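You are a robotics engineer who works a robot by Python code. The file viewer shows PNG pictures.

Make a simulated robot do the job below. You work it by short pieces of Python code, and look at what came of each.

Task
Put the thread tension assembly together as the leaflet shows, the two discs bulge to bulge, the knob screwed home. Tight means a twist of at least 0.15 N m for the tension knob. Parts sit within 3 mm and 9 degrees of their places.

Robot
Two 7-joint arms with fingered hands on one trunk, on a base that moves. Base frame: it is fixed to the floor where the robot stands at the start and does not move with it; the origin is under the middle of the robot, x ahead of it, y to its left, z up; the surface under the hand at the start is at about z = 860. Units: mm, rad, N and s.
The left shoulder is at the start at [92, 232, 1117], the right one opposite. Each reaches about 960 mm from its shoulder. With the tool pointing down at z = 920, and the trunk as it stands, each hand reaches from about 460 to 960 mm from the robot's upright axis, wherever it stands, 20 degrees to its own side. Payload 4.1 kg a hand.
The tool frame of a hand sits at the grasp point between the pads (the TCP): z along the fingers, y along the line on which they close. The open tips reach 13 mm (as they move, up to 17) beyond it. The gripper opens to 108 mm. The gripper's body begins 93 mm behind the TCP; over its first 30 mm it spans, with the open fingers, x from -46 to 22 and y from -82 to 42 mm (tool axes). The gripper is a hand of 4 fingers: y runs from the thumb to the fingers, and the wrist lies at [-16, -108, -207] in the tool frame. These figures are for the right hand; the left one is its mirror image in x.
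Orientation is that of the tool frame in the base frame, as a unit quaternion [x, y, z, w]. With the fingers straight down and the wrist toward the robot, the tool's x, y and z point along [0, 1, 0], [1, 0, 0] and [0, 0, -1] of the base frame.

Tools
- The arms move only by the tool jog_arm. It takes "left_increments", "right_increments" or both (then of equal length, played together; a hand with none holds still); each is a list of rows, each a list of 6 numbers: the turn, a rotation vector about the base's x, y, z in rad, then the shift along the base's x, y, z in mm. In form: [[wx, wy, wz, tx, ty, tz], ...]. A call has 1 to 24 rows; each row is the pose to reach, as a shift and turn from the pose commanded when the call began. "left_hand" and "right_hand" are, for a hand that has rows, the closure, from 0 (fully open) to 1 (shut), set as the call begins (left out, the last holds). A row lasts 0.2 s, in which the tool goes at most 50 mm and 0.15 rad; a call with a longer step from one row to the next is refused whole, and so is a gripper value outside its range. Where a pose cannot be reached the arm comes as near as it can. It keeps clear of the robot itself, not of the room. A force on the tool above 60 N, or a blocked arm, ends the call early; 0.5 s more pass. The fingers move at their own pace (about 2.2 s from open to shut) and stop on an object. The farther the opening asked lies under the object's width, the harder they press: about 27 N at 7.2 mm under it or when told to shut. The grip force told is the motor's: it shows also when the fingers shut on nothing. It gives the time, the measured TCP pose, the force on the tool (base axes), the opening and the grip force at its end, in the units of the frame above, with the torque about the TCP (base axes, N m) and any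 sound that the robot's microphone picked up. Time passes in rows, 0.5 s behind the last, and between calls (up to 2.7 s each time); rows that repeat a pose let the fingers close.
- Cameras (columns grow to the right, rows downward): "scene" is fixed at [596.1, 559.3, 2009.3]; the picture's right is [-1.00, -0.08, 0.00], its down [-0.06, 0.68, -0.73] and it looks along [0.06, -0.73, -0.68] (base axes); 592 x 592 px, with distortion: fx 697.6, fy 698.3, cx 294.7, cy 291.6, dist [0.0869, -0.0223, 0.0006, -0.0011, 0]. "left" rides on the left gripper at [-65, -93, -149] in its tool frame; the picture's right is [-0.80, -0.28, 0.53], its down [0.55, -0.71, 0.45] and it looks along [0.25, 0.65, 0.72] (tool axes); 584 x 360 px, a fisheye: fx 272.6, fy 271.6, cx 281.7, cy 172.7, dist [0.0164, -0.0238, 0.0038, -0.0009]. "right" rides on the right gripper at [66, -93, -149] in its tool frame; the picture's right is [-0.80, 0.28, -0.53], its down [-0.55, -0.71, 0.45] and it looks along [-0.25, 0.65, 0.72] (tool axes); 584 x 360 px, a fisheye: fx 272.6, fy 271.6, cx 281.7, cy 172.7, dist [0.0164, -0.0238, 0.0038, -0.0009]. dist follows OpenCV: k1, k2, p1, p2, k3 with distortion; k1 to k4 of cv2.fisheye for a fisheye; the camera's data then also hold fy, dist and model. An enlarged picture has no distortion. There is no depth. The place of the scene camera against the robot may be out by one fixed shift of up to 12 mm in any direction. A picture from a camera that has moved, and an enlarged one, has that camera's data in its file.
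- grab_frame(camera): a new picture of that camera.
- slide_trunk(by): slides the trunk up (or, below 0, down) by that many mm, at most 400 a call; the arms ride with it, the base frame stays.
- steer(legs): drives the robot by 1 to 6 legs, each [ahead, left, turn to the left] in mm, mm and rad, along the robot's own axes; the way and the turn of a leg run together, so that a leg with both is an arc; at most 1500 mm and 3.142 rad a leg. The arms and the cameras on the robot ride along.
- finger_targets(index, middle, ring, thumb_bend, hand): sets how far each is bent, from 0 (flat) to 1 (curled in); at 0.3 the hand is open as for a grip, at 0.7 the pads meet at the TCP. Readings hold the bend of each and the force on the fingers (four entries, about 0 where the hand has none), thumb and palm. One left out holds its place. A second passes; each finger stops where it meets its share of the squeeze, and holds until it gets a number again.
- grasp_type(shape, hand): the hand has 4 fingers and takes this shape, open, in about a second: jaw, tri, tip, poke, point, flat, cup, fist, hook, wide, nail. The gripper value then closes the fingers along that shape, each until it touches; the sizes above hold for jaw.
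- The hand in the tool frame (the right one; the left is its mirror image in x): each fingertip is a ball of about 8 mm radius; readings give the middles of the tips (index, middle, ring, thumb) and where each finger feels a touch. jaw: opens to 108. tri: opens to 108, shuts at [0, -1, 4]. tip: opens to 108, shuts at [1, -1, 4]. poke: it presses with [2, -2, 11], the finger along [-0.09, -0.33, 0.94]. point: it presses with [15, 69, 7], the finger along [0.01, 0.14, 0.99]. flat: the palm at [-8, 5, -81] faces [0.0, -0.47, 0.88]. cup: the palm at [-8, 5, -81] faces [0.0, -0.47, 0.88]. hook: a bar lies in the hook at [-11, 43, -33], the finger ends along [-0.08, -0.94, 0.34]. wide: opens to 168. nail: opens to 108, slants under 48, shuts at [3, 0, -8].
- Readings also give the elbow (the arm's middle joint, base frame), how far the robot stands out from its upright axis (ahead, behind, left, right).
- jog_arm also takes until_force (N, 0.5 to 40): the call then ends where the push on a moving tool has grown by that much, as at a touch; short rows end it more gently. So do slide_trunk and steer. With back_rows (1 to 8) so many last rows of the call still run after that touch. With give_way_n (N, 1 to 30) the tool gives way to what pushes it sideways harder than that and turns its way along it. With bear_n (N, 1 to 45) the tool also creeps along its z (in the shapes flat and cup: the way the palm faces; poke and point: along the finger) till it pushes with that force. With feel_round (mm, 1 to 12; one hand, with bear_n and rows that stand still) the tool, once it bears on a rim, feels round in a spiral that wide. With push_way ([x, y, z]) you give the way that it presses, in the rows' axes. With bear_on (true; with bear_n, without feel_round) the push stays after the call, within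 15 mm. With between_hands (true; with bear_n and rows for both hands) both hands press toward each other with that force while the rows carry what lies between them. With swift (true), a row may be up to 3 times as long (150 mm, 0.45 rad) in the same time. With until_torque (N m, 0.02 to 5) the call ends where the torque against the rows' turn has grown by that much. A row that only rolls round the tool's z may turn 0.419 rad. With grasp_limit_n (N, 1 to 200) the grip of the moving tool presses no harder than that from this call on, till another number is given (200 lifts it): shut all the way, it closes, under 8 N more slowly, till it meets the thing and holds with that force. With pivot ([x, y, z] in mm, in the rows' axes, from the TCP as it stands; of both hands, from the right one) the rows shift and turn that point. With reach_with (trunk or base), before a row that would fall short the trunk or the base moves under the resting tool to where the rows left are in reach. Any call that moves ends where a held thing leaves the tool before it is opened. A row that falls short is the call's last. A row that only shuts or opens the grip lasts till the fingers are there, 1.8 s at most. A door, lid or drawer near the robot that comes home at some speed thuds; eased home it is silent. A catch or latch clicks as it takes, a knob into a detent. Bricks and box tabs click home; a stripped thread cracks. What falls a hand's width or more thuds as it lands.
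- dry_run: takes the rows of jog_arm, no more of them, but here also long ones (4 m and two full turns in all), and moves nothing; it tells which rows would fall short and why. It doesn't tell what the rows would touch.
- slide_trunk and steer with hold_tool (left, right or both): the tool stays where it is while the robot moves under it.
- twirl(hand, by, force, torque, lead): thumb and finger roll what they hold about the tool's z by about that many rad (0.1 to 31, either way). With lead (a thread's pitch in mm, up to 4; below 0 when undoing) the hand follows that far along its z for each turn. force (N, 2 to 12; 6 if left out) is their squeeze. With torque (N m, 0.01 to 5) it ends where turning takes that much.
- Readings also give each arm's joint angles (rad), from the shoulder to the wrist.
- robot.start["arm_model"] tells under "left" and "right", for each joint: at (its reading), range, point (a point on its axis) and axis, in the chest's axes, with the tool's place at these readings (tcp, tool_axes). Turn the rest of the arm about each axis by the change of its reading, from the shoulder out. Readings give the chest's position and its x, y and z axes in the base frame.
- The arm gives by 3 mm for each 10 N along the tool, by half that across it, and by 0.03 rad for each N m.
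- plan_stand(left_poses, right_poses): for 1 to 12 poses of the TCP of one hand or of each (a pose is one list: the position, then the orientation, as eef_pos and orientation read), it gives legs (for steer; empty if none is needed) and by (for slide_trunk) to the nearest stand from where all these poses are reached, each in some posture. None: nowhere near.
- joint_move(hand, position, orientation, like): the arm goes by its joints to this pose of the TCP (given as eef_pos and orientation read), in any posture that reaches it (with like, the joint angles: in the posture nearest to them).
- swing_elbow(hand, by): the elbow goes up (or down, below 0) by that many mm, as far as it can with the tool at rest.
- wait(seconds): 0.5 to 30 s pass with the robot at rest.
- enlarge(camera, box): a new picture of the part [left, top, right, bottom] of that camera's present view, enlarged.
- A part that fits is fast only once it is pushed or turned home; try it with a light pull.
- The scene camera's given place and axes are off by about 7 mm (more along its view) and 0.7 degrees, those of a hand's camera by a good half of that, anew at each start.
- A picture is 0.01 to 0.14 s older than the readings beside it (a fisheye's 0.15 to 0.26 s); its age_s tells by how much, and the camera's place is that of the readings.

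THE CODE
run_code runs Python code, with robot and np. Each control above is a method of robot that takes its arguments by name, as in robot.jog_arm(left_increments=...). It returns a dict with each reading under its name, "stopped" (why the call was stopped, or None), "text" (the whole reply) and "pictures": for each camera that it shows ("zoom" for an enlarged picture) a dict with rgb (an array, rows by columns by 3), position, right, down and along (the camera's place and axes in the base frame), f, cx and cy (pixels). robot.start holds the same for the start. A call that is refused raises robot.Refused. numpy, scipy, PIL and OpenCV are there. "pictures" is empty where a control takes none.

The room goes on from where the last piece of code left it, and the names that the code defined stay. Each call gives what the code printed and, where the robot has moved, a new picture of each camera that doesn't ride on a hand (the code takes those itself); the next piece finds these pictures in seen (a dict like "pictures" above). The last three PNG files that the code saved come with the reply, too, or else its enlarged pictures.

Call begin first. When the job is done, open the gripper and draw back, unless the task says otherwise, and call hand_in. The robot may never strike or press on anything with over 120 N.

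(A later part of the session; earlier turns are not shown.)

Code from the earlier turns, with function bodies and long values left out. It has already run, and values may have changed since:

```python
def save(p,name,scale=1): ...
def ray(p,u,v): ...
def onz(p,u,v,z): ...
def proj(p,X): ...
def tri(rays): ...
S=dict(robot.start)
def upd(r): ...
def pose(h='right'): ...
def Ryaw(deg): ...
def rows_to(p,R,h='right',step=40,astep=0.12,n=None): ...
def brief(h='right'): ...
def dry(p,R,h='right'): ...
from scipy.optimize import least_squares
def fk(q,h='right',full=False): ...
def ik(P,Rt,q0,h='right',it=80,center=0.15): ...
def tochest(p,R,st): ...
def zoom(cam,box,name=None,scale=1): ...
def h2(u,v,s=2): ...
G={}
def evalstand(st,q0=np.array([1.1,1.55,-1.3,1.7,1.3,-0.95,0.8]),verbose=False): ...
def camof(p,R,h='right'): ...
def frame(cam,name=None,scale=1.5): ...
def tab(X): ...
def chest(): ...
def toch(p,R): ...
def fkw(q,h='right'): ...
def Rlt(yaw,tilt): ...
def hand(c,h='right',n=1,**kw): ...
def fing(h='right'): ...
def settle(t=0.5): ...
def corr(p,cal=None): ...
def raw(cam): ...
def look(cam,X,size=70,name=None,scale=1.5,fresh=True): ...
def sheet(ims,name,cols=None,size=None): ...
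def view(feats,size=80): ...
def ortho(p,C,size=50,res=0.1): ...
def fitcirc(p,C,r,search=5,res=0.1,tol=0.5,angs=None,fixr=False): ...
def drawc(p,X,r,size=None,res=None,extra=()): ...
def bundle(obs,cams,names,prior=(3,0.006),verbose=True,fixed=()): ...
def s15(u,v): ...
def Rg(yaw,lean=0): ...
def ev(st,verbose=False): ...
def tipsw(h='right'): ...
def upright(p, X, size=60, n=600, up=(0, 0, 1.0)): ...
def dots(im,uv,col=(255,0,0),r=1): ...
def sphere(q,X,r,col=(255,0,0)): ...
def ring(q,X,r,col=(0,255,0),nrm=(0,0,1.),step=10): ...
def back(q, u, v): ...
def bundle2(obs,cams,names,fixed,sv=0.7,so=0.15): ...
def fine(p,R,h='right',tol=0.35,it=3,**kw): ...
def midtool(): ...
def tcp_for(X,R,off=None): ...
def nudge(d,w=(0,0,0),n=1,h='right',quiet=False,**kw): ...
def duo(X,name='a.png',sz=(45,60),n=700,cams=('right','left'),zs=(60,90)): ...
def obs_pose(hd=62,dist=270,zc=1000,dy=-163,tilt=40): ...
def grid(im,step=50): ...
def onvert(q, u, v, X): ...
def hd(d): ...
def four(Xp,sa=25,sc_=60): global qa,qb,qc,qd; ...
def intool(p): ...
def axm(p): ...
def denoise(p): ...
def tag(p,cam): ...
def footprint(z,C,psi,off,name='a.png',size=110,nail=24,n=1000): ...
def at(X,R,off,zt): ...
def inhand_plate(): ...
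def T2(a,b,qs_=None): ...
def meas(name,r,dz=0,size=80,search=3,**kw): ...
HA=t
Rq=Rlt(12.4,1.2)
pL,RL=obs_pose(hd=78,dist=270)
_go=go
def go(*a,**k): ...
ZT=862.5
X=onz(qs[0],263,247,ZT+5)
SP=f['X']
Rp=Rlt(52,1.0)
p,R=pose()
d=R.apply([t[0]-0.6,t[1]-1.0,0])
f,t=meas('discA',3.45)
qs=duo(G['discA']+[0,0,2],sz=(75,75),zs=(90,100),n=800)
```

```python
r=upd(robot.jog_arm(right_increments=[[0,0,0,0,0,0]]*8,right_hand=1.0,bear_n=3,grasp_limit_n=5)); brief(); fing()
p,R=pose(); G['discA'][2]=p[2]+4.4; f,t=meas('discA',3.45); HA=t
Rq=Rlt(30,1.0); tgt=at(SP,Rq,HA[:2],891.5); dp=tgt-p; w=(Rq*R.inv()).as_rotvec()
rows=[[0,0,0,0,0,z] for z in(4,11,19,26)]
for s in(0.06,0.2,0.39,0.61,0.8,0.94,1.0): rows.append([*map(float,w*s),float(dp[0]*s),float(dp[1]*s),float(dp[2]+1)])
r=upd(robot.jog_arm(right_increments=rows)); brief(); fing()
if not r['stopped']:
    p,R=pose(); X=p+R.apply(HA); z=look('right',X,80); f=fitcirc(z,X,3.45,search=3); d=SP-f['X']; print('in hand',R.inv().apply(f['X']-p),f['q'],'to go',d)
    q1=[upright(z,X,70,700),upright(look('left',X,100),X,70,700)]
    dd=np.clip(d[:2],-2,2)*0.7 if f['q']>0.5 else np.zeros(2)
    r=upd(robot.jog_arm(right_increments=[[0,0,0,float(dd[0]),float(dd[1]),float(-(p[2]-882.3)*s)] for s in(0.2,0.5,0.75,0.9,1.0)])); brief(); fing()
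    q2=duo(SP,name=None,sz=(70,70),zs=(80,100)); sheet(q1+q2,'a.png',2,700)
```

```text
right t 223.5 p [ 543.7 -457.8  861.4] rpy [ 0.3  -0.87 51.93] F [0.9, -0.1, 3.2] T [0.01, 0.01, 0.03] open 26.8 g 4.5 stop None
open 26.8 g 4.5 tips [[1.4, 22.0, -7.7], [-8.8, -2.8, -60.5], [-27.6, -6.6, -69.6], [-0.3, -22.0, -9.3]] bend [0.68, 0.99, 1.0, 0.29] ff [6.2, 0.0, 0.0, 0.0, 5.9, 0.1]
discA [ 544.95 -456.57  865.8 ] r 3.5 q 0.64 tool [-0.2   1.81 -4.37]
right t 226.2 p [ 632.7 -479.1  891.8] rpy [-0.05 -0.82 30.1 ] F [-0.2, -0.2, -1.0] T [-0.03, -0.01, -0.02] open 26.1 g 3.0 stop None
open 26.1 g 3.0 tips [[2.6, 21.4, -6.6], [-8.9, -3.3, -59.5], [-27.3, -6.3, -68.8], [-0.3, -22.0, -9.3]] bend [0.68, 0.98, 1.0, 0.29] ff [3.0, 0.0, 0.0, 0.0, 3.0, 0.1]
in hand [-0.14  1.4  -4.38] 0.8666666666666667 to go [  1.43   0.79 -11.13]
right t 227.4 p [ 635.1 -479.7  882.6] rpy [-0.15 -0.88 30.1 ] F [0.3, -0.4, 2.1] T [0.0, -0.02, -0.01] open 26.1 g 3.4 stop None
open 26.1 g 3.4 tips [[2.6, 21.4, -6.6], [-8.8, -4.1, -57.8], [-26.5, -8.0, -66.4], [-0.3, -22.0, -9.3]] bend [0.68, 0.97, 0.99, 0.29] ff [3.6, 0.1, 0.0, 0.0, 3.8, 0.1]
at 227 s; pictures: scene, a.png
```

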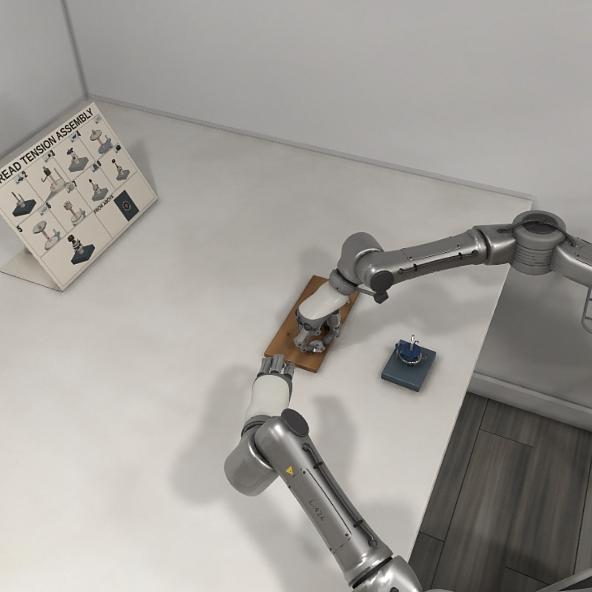

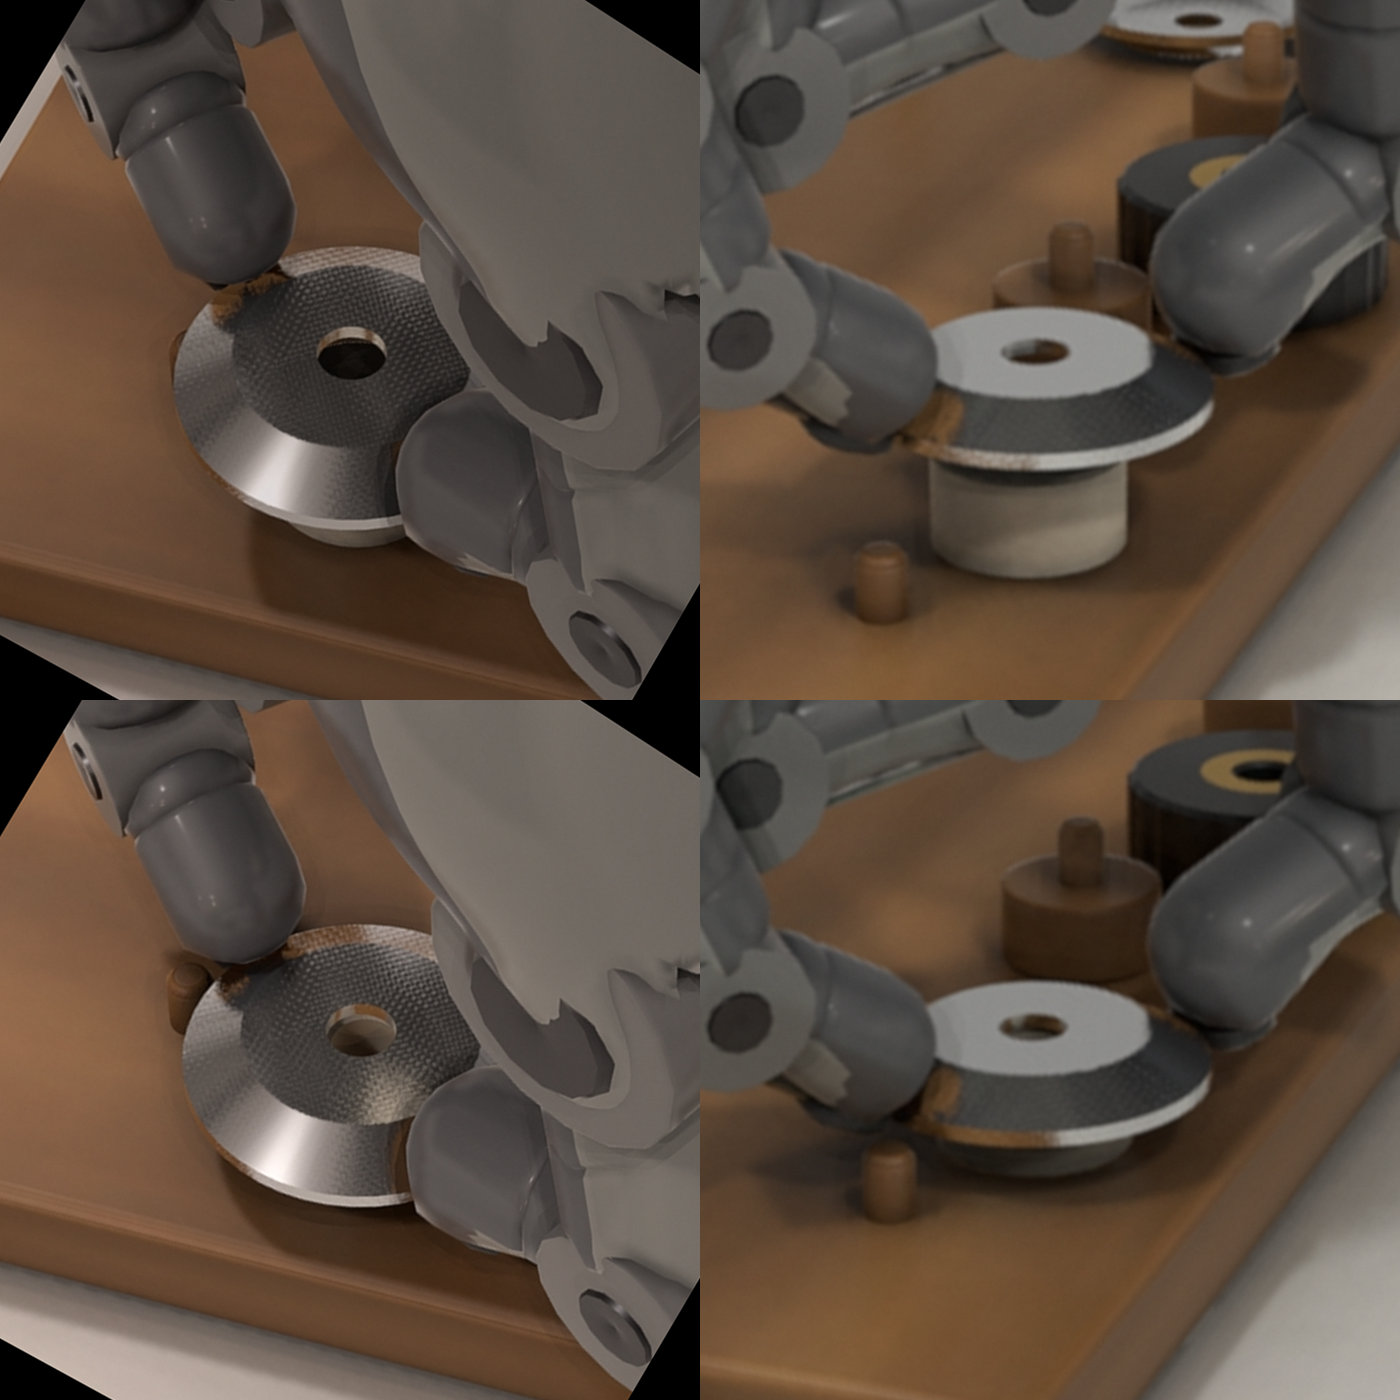

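```python
nudge([0,0,0.6]); hand(0.66,n=4); nudge([0,0,40],n=5); 
r=upd(robot.grasp_type(shape='tip',hand='right')); hand(0.58,n=10); fing()
Rp=Rg(18,10); G['discA']=np.array([SP[0],SP[1],886.7])
go(tcp_for([SP[0],SP[1],902],Rp,[0.6,0,3.8]),Rp); settle()
go((670,-290,965),Rlt(-92,36),'left'); settle()
f,t=meas('discA',3.45)
qs=duo(G['discA']+[0,0,5],sz=(85,85),zs=(100,100),n=800)
```

```text
right t 228.1 p [ 635.2 -479.2  882.4] rpy [-0.15 -0.88 30.1 ] F [0.2, -0.2, 3.1] T [0.01, -0.01, 0.01] open 26.6 g 4.5 stop None
right t 231.3 p [ 635.5 -479.6  921.4] rpy [-0.15 -0.88 30.1 ] F [-0.1, -1.0, 0.3] T [-0.01, -0.03, 0.0] open 36.7 g 0.1 stop None
open 45.8 g 0.0 tips [[0.0, 30.4, 3.9], [-9.6, -3.4, -50.9], [-27.1, -8.4, -59.8], [-3.2, -31.9, 2.9]] bend [0.53, 0.93, 0.95, 0.52] ff [0.0, 0.1, 0.0, 0.1, 0.0, 0.0]
right t 236.8 p [ 635.2 -478.   903.7] rpy [10.08  0.4  17.68] F [0.0, 0.4, -0.4] T [0.0, -0.01, -0.03] open 45.8 g 0.1 stop None
left t 238.2 p [ 670.8 -290.3  964.4] rpy [  0.34 -35.89 -92.16] F [0.6, 0.2, -0.8] T [0.05, 0.02, -0.03] open 107.8 g 0.0 stop None
discA [ 636.65 -478.01  886.7 ] r 3.52 q 0.78 tool [-3.17  1.69 18.73]
at 239 s; pictures: scene, a.png
```

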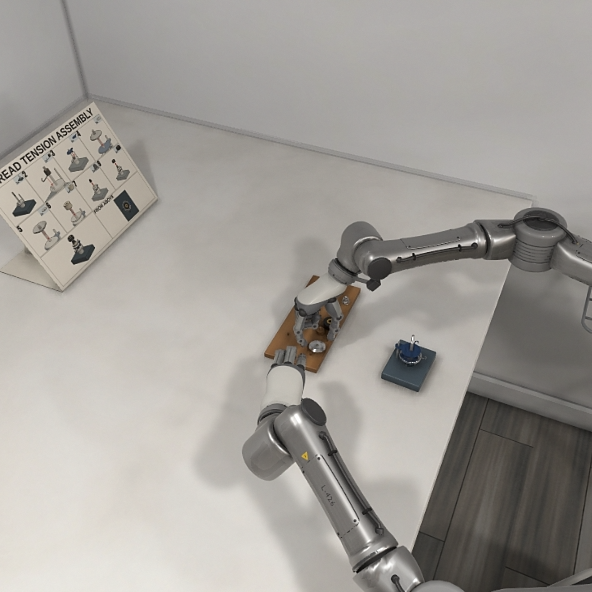

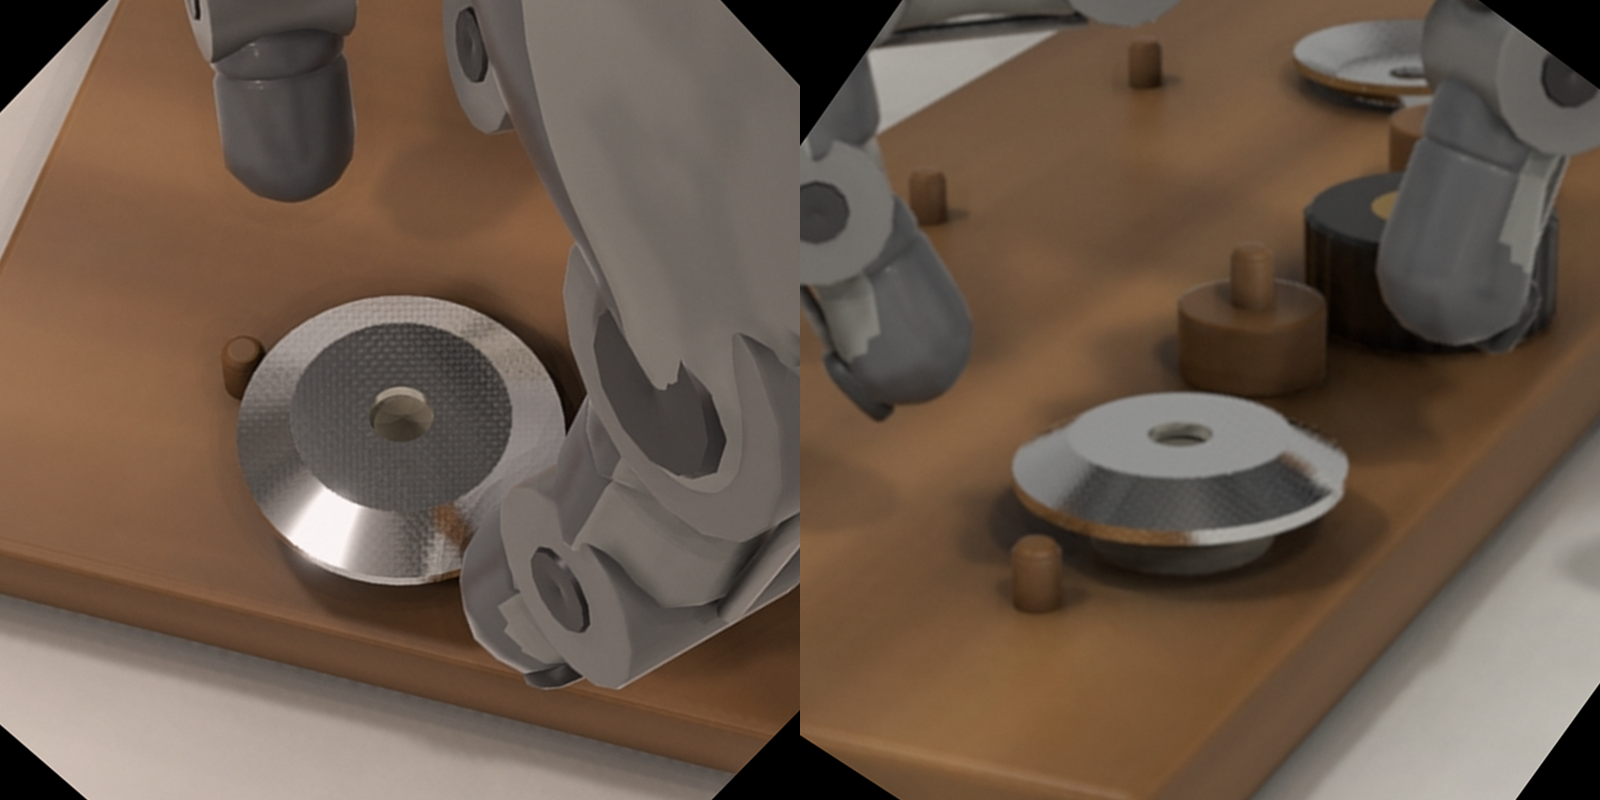

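```python
p,R=pose(); d=R.apply([-3.6,1.0,18.1]); print(d)
nudge([d[0],d[1],-13],n=4); r=nudge([0,0,-7],n=10,until_force=1.8); settle(); print(S['right_mean force']); fing()
f,t=meas('discA',3.45)
qs=duo(G['discA']+[0,0,0],sz=(75,75),zs=(90,90),n=800)
```

```text
[  1.06  -0.13 -18.45]
right t 239.7 p [ 636.6 -477.1  892.2] rpy [ 9.89  0.26 17.82] F [0.6, 1.3, -0.7] T [0.0, 0.01, -0.03] open 45.8 g 0.1 stop None
right t 242.5 p [ 634.9 -477.9  885.8] rpy [ 9.96  0.18 17.66] F [-0.1, 0.6, 0.5] T [-0.01, -0.03, -0.03] open 46.4 g 0.0 stop stopped in row 10 (right hand): the force on the tool changed by as much as was asked; the commanded pose now lies on the row's line, as far along as the tool got
[-0.18, -0.43, 2.19]
open 43.6 g 0.0 tips [[0.0, 29.6, 5.1], [-9.6, -3.4, -50.9], [-27.1, -8.4, -59.8], [-3.2, -31.9, 2.9]] bend [0.52, 0.93, 0.95, 0.52] ff [2.3, 0.0, 0.0, 0.0, 0.0, 0.1]
discA [ 636.89 -477.35  886.7 ] r 3.49 q 0.79 tool [ 0.17  0.67 -0.07]
at 243 s; pictures: scene, a.png
```

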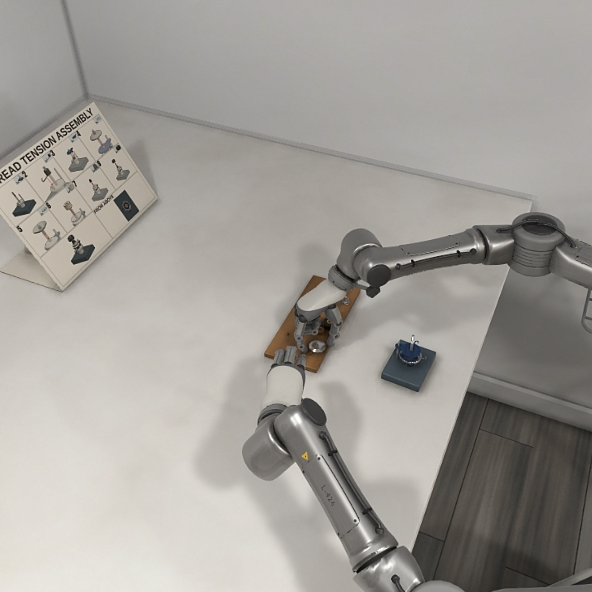

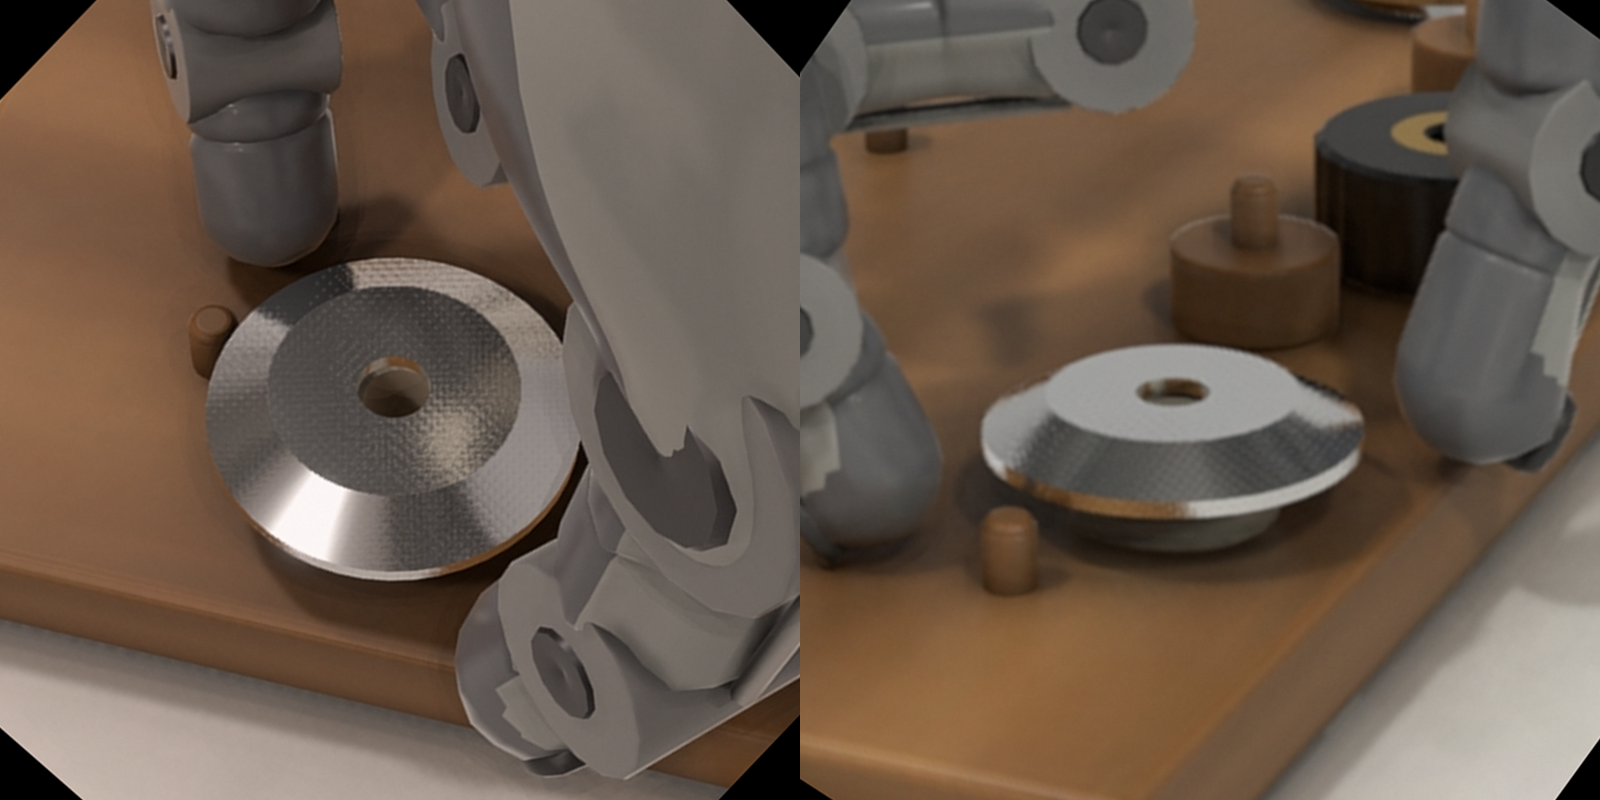

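```python
nudge([0,0,1.0]); settle(); print(S['right_mean force'])
hand(1.0,n=10,grasp_limit_n=6); brief(); fing()
f,t=meas('discA',3.45); HA=t
q1=duo(G['discA'],name=None,sz=(65,65),zs=(80,85))
nudge([0,0,14],n=3); settle(); fing(); p,R=pose()
q2=duo(p+R.apply(HA),name=None,sz=(65,65),zs=(80,85)); sheet(q1+q2,'a.png',2,700)
```

```text
right t 243.4 p [ 635.7 -476.7  886.9] rpy [ 9.89  0.26 17.82] F [-0.7, 1.0, 0.6] T [0.02, 0.01, 0.02] open 46.6 g 0.0 stop None
[-0.15, 0.11, 0.22]
right t 246.7 p [ 636.3 -476.6  886.9] rpy [ 9.83  0.35 17.83] F [-0.1, 0.3, 1.2] T [-0.02, 0.02, 0.03] open 31.6 g 6.2 stop None
open 31.6 g 6.2 tips [[0.2, 21.5, 3.6], [-8.9, -3.1, -63.1], [-27.1, -5.0, -71.2], [-0.9, -24.2, 3.0]] bend [0.59, 1.0, 1.0, 0.58] ff [5.9, 0.1, 0.1, 0.1, 5.9, 0.1]
discA [ 636.43 -476.63  886.7 ] r 3.54 q 0.82 tool [-0.1   0.12  0.18]
right t 247.9 p [ 636.6 -478.5  898.5] rpy [ 9.9   0.27 17.66] F [0.0, 0.0, -0.2] T [0.01, -0.01, -0.06] open 16.2 g 0.1 stop stopped in row 3 (right hand): the held thing left the tool; the commanded pose is now the measured one
open 1.0 g 0.1 tips [[1.4, 8.4, 5.3], [-9.4, -4.1, -50.8], [-26.8, -8.5, -59.2], [0.9, -11.4, 3.5]] bend [0.68, 0.93, 0.95, 0.68] ff [0.6, 0.1, 0.0, 0.1, 0.4, 0.1]
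at 248 s; pictures: scene, a.png
```

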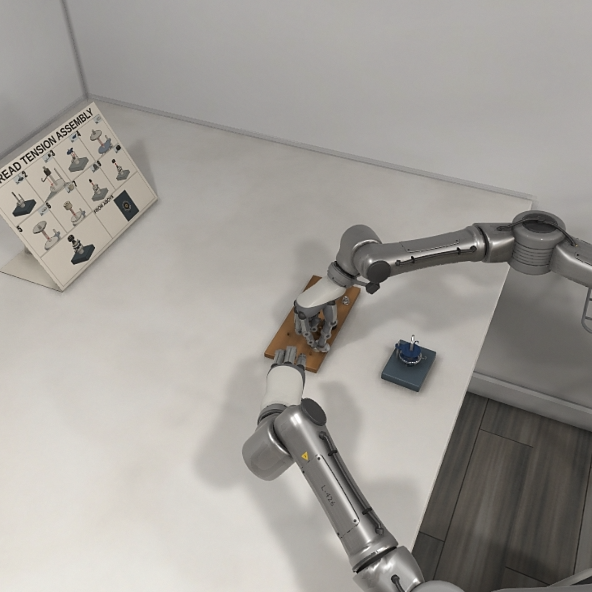

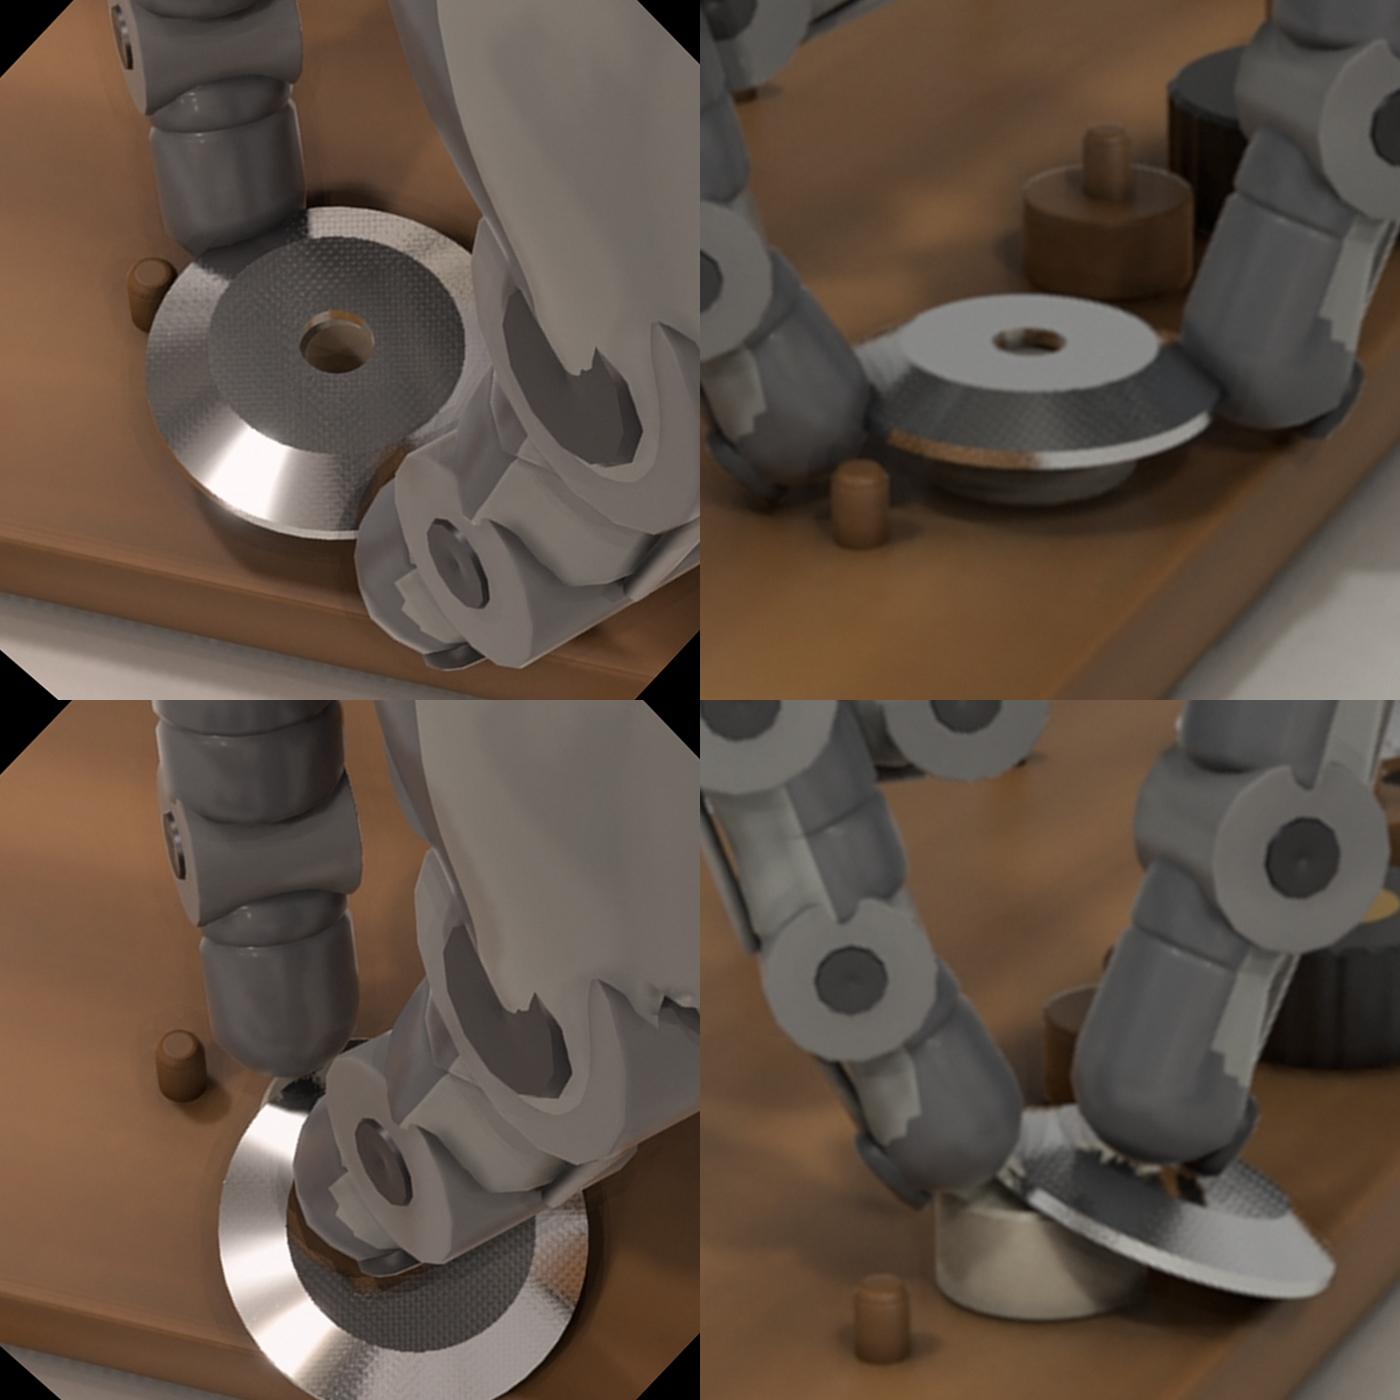

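```python
nudge([0,0,35],n=5,right_hand=0.9); go((665,-490,935),Rg(18)); settle()
X=np.array([627,-480,880.])
qs=duo(X,sz=(80,80,80),zs=(95,95,100),n=660,cams=('right','left','scene'))
```

```text
right t 249.9 p [ 636.6 -477.4  932.4] rpy [ 9.9   0.27 17.66] F [-0.4, 0.5, -0.7] T [0.01, 0.0, -0.01] open 9.9 g 0.1 stop None
right t 250.8 p [ 665.2 -489.5  935. ] rpy [ 0.35  0.11 18.23] F [-0.3, 0.4, -0.1] T [0.02, 0.06, 0.0] open 9.9 g 0.0 stop None
at 251 s; pictures: scene, a.png
```

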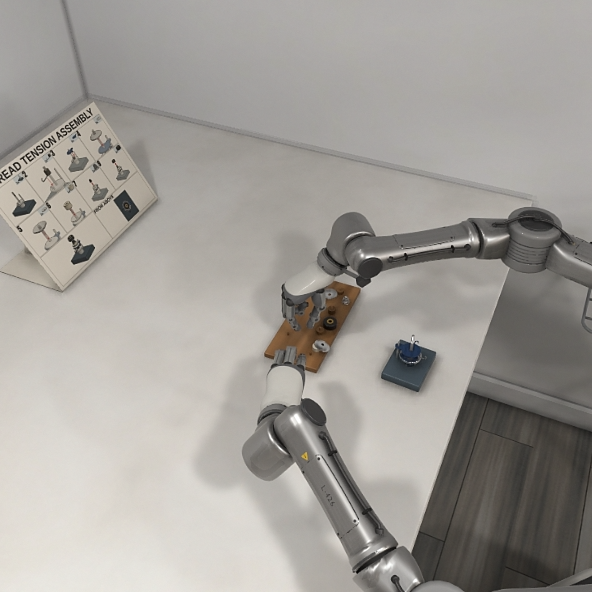

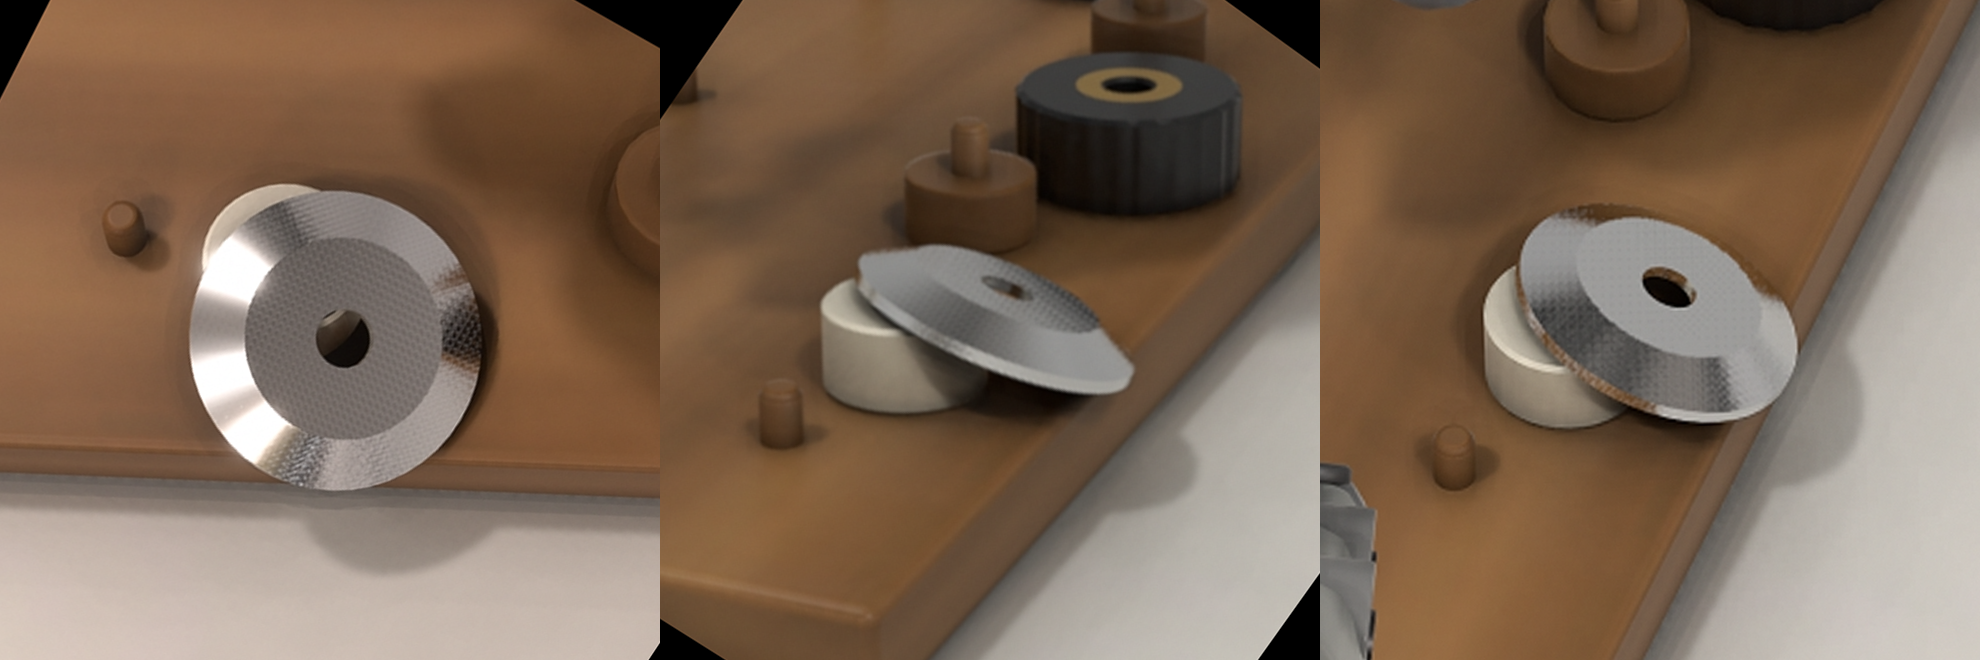

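```python
hc,res=tri([ray(qs[0],343,339),ray(qs[1],346,287),ray(qs[2],349,287)]); print(hc,np.round(res,2))
def circ3(c,n,r,t):
    n=n/np.linalg.norm(n); e1=np.cross([0,1,0],n); e1/=np.linalg.norm(e1); e2=np.cross(n,e1)
    return c+r*(np.cos(t)[:,None]*e1+np.sin(t)[:,None]*e2)
def nvec(a,b): v=np.array([a,b,1.]); return v/np.linalg.norm(v)
pts={0:[(190,335),(333,490),(482,340),(335,191),(232,443),(440,443),(232,236),(440,236)],1:[(200,262),(473,370),(300,350),(400,377),(243,315)],2:[(200,268),(477,345),(380,412),(265,360),(445,402),(260,206)]}
t=np.radians(np.arange(0,360,1.))
def rs(x):
    n=nvec(*x[3:5]); P=circ3(x[:3]-3.7*n,n,18,t); out=[]
    for k in pts:
        uv=proj(qs[k],P)+x[5+2*k:7+2*k]
        out+=[np.min(np.linalg.norm(uv-np.array(a),axis=1)) for a in pts[k]]
        out+=list(proj(qs[k],x[:3])[0]+x[5+2*k:7+2*k]-[(343,339),(346,287),(349,287)][k])
    return np.r_[out,x[5:]*0.2]
s=least_squares(rs,np.r_[hc,-0.4,-0.05,np.zeros(6)]); c=s.x[:3]; n=nvec(*s.x[3:5]); print(c,n,np.degrees(np.arccos(n[2])),hd(n),np.abs(s.fun).max())
P=circ3(c-3.7*n,n,18,t); print('high',P[P[:,2].argmax()],'low',P[P[:,2].argmin()])
print('spacer',onz(qs[1],243,383,874.5),onz(qs[2],245,368,874.5),SP)
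for uv in((0,443),(659,463)): print('edge',onz(qs[0],*uv,874.5))
```

```text
[ 624.41 -481.05  885.34] [1.11 0.67 0.83]
[ 624.37 -481.77  884.49] [-0.36 -0.12  0.93] 22.28700382331006 (np.float64(-161.2), np.float64(0.38), np.float64(0.93)) 5.039543070226488
high [ 641.41 -475.79  887.89] low [ 609.98 -486.83  874.24]
spacer [ 637.26 -475.89  874.5 ] [ 637.24 -478.51  874.5 ] [ 635.35 -477.76  885.07]
edge [ 626.98 -438.03  874.5 ]
edge [ 600.52 -513.43  874.5 ]
at 251 s; pictures: none, as the robot has not moved
```

```python
Rp=Rlt(15,4); NT=np.array([0.5,-18.5,12.8])
u=np.array([np.cos(np.radians(195)),np.sin(np.radians(195)),0])
start=np.array([641.4,-475.8,888.5])-6*u
go(start+[0,0,12]-Rp.apply(NT),Rp); go(start-Rp.apply(NT),Rp,step=4); settle(); fing()
qs=duo(np.array([637,-477,886.]),sz=(60,60),zs=(80,80),n=800)
```

```text
right t 252.1 p [ 665.5 -468.3  916.5] rpy [-0.37 -4.04 14.97] F [-0.3, 0.0, 0.7] T [-0.03, 0.01, 0.01] open 9.9 g 0.1 stop None
right t 253.3 p [ 662.2 -471.8  901.2] rpy [-0.28 -3.97 14.96] F [-0.4, 0.5, 0.1] T [0.01, -0.01, 0.0] open 9.9 g 0.1 stop None
open 9.9 g 0.1 tips [[0.6, 11.8, 4.9], [-9.0, -4.0, -50.3], [-26.8, -8.5, -59.2], [0.3, -14.4, 2.3]] bend [0.65, 0.93, 0.95, 0.66] ff [0.0, 0.0, 0.0, 0.0, 0.0, 0.1]
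at 254 s; pictures: scene, a.png
```

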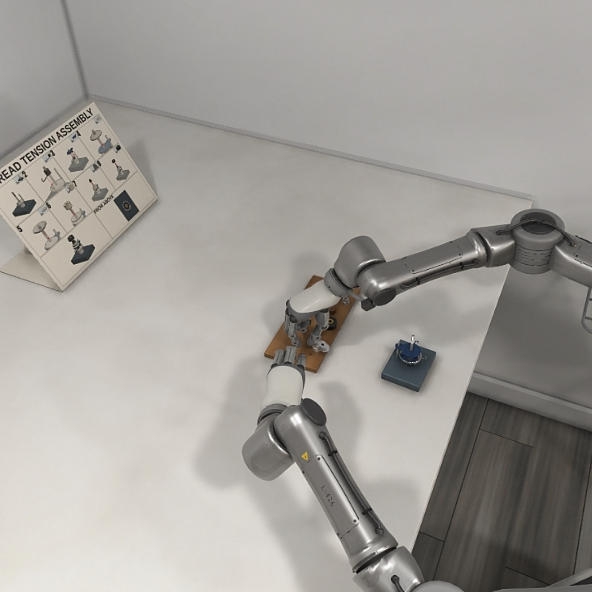

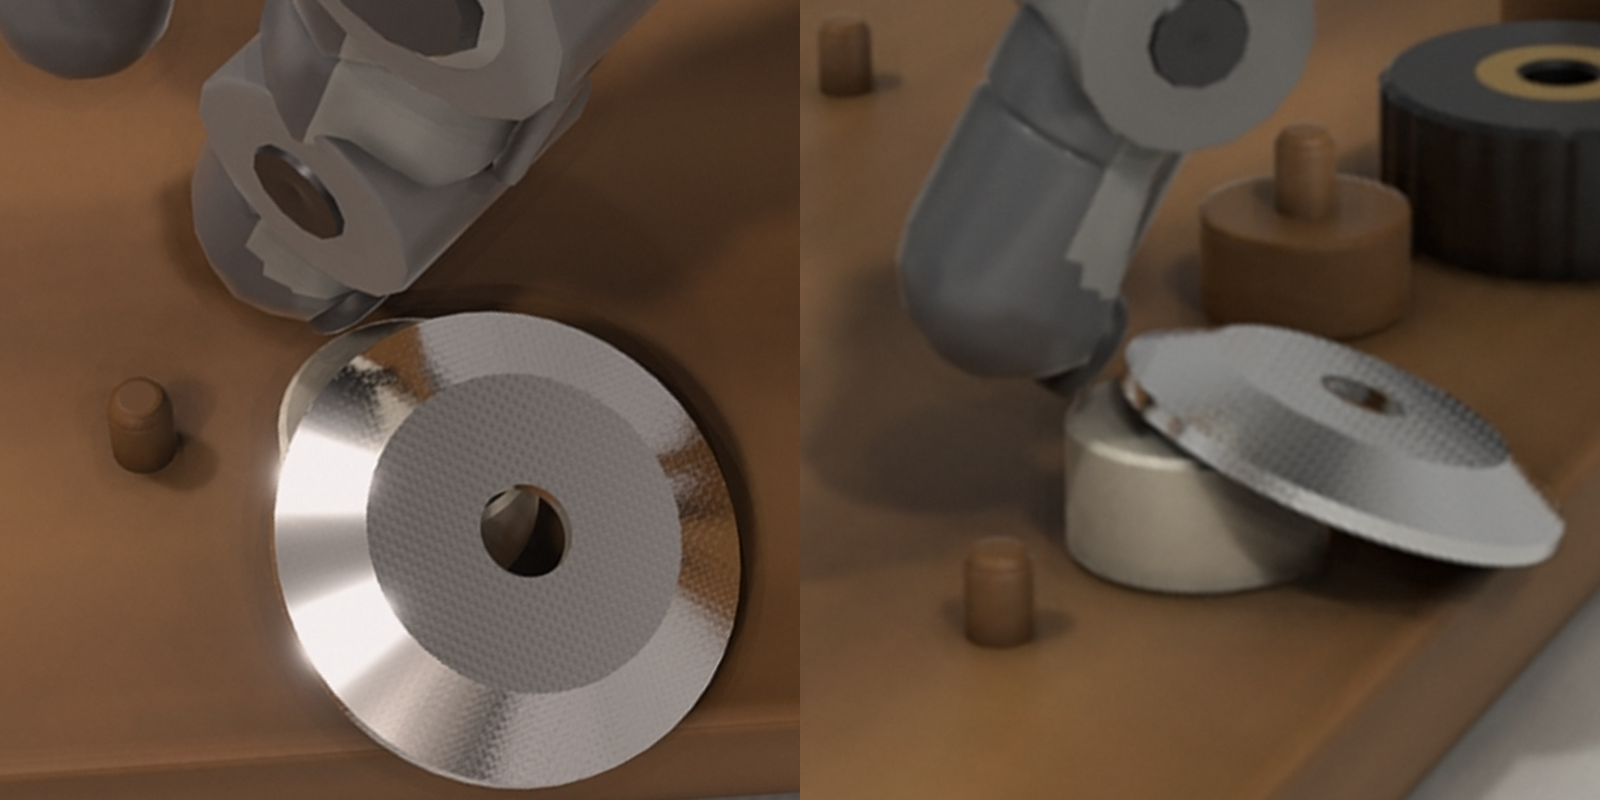

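```python
rows=[[0,0,0,float(u[0]*s),float(u[1]*s),-1.3] for s in np.arange(0,13.1,1.0)]
r=upd(robot.jog_arm(right_increments=rows,until_force=2.5)); brief(); settle()
qs=duo(np.array([625,-480,882.]),sz=(80,80),zs=(95,95),n=800)
```

```text
right t 257.0 p [ 650.2 -476.7  899.5] rpy [-0.37 -4.04 14.97] F [0.7, 0.8, 0.2] T [-0.02, -0.02, 0.0] open 9.9 g 0.1 stop None
at 258 s; pictures: scene, a.png
```

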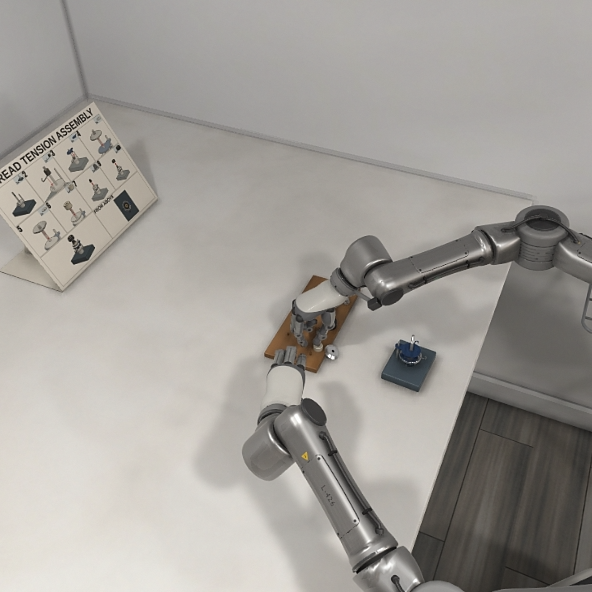

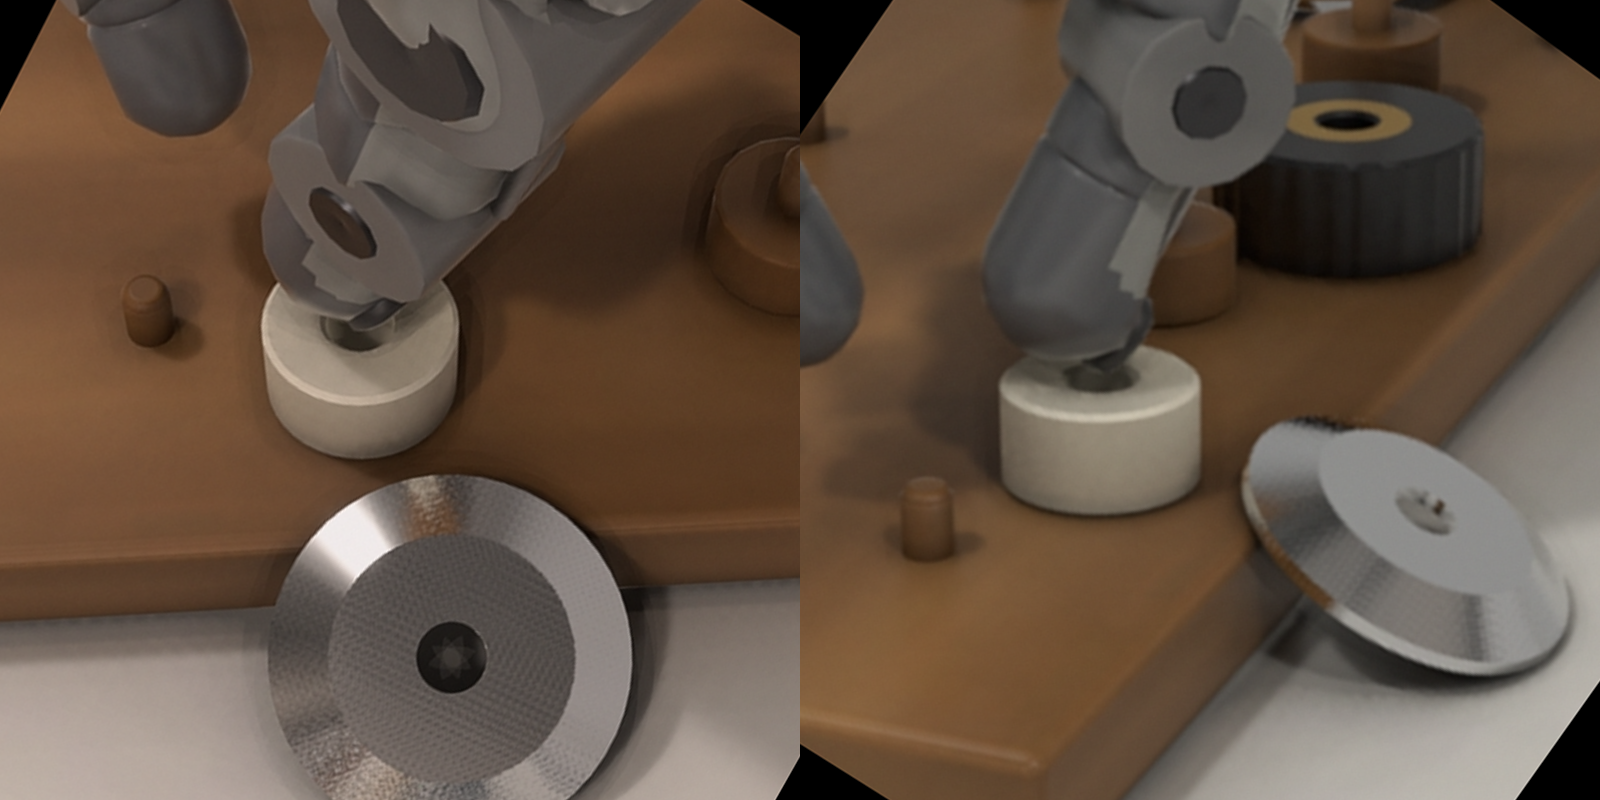

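```python
hc,res=tri([ray(qs[0],451,657),ray(qs[1],626,511)]); print(hc,res)
n=np.array([np.cos(np.radians(159))*np.sin(np.radians(30)),np.sin(np.radians(159))*np.sin(np.radians(30)),np.cos(np.radians(30))])
P=circ3(hc-3.7*n,n,18,t); HI=P[P[:,2].argmax()]; print('high',HI,'low',P[P[:,2].argmin()],proj(qs[0],HI),proj(qs[1],HI))
nudge([0,0,25],n=3); hand(0.45,n=8); fing()
u=np.array([np.cos(np.radians(161)),np.sin(np.radians(161)),0]); Rp=Rg(-19); ti=np.array(S['right_fingertips'][0]); NT=ti+[0,4.5,9.3]
start=HI-3*u
go(start+[0,0,25]-Rp.apply(NT),Rp); go(start+[0,0,3]-Rp.apply(NT),Rp,step=6); settle()
qs=duo(HI+[0,0,3],sz=(70,70),zs=(85,85),n=800)
```

```text
[ 601.83 -475.37  872.1 ] [np.float64(0.42835051534680363), np.float64(0.4283505153469562)]
high [ 618.15 -481.5   877.89] low [ 588.96 -470.56  859.89] [[440.45 469.54]] [[468.1  432.52]]
right t 258.6 p [ 650.4 -475.1  925.9] rpy [-0.37 -4.04 14.97] F [0.3, -0.1, -0.3] T [0.03, 0.0, 0.0] open 9.9 g 0.1 stop None
open 56.8 g 0.1 tips [[0.4, 37.4, 4.7], [-9.0, -4.0, -50.3], [-26.8, -8.5, -59.2], [-3.8, -36.6, 2.6]] bend [0.48, 0.93, 0.95, 0.5] ff [0.0, 0.0, 0.1, 0.0, 0.0, 0.0]
right t 262.7 p [ 579.3 -469.9  914.2] rpy [  0.41  -0.01 -19.22] F [-0.2, 0.1, -0.5] T [0.01, 0.0, 0.01] open 56.8 g 0.0 stop None
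right t 263.9 p [ 582.5 -469.4  895.8] rpy [  0.29   0.21 -18.96] F [-0.5, 0.8, 0.8] T [0.01, 0.0, -0.03] open 56.8 g 0.1 stop None
at 264 s; pictures: scene, a.png
```

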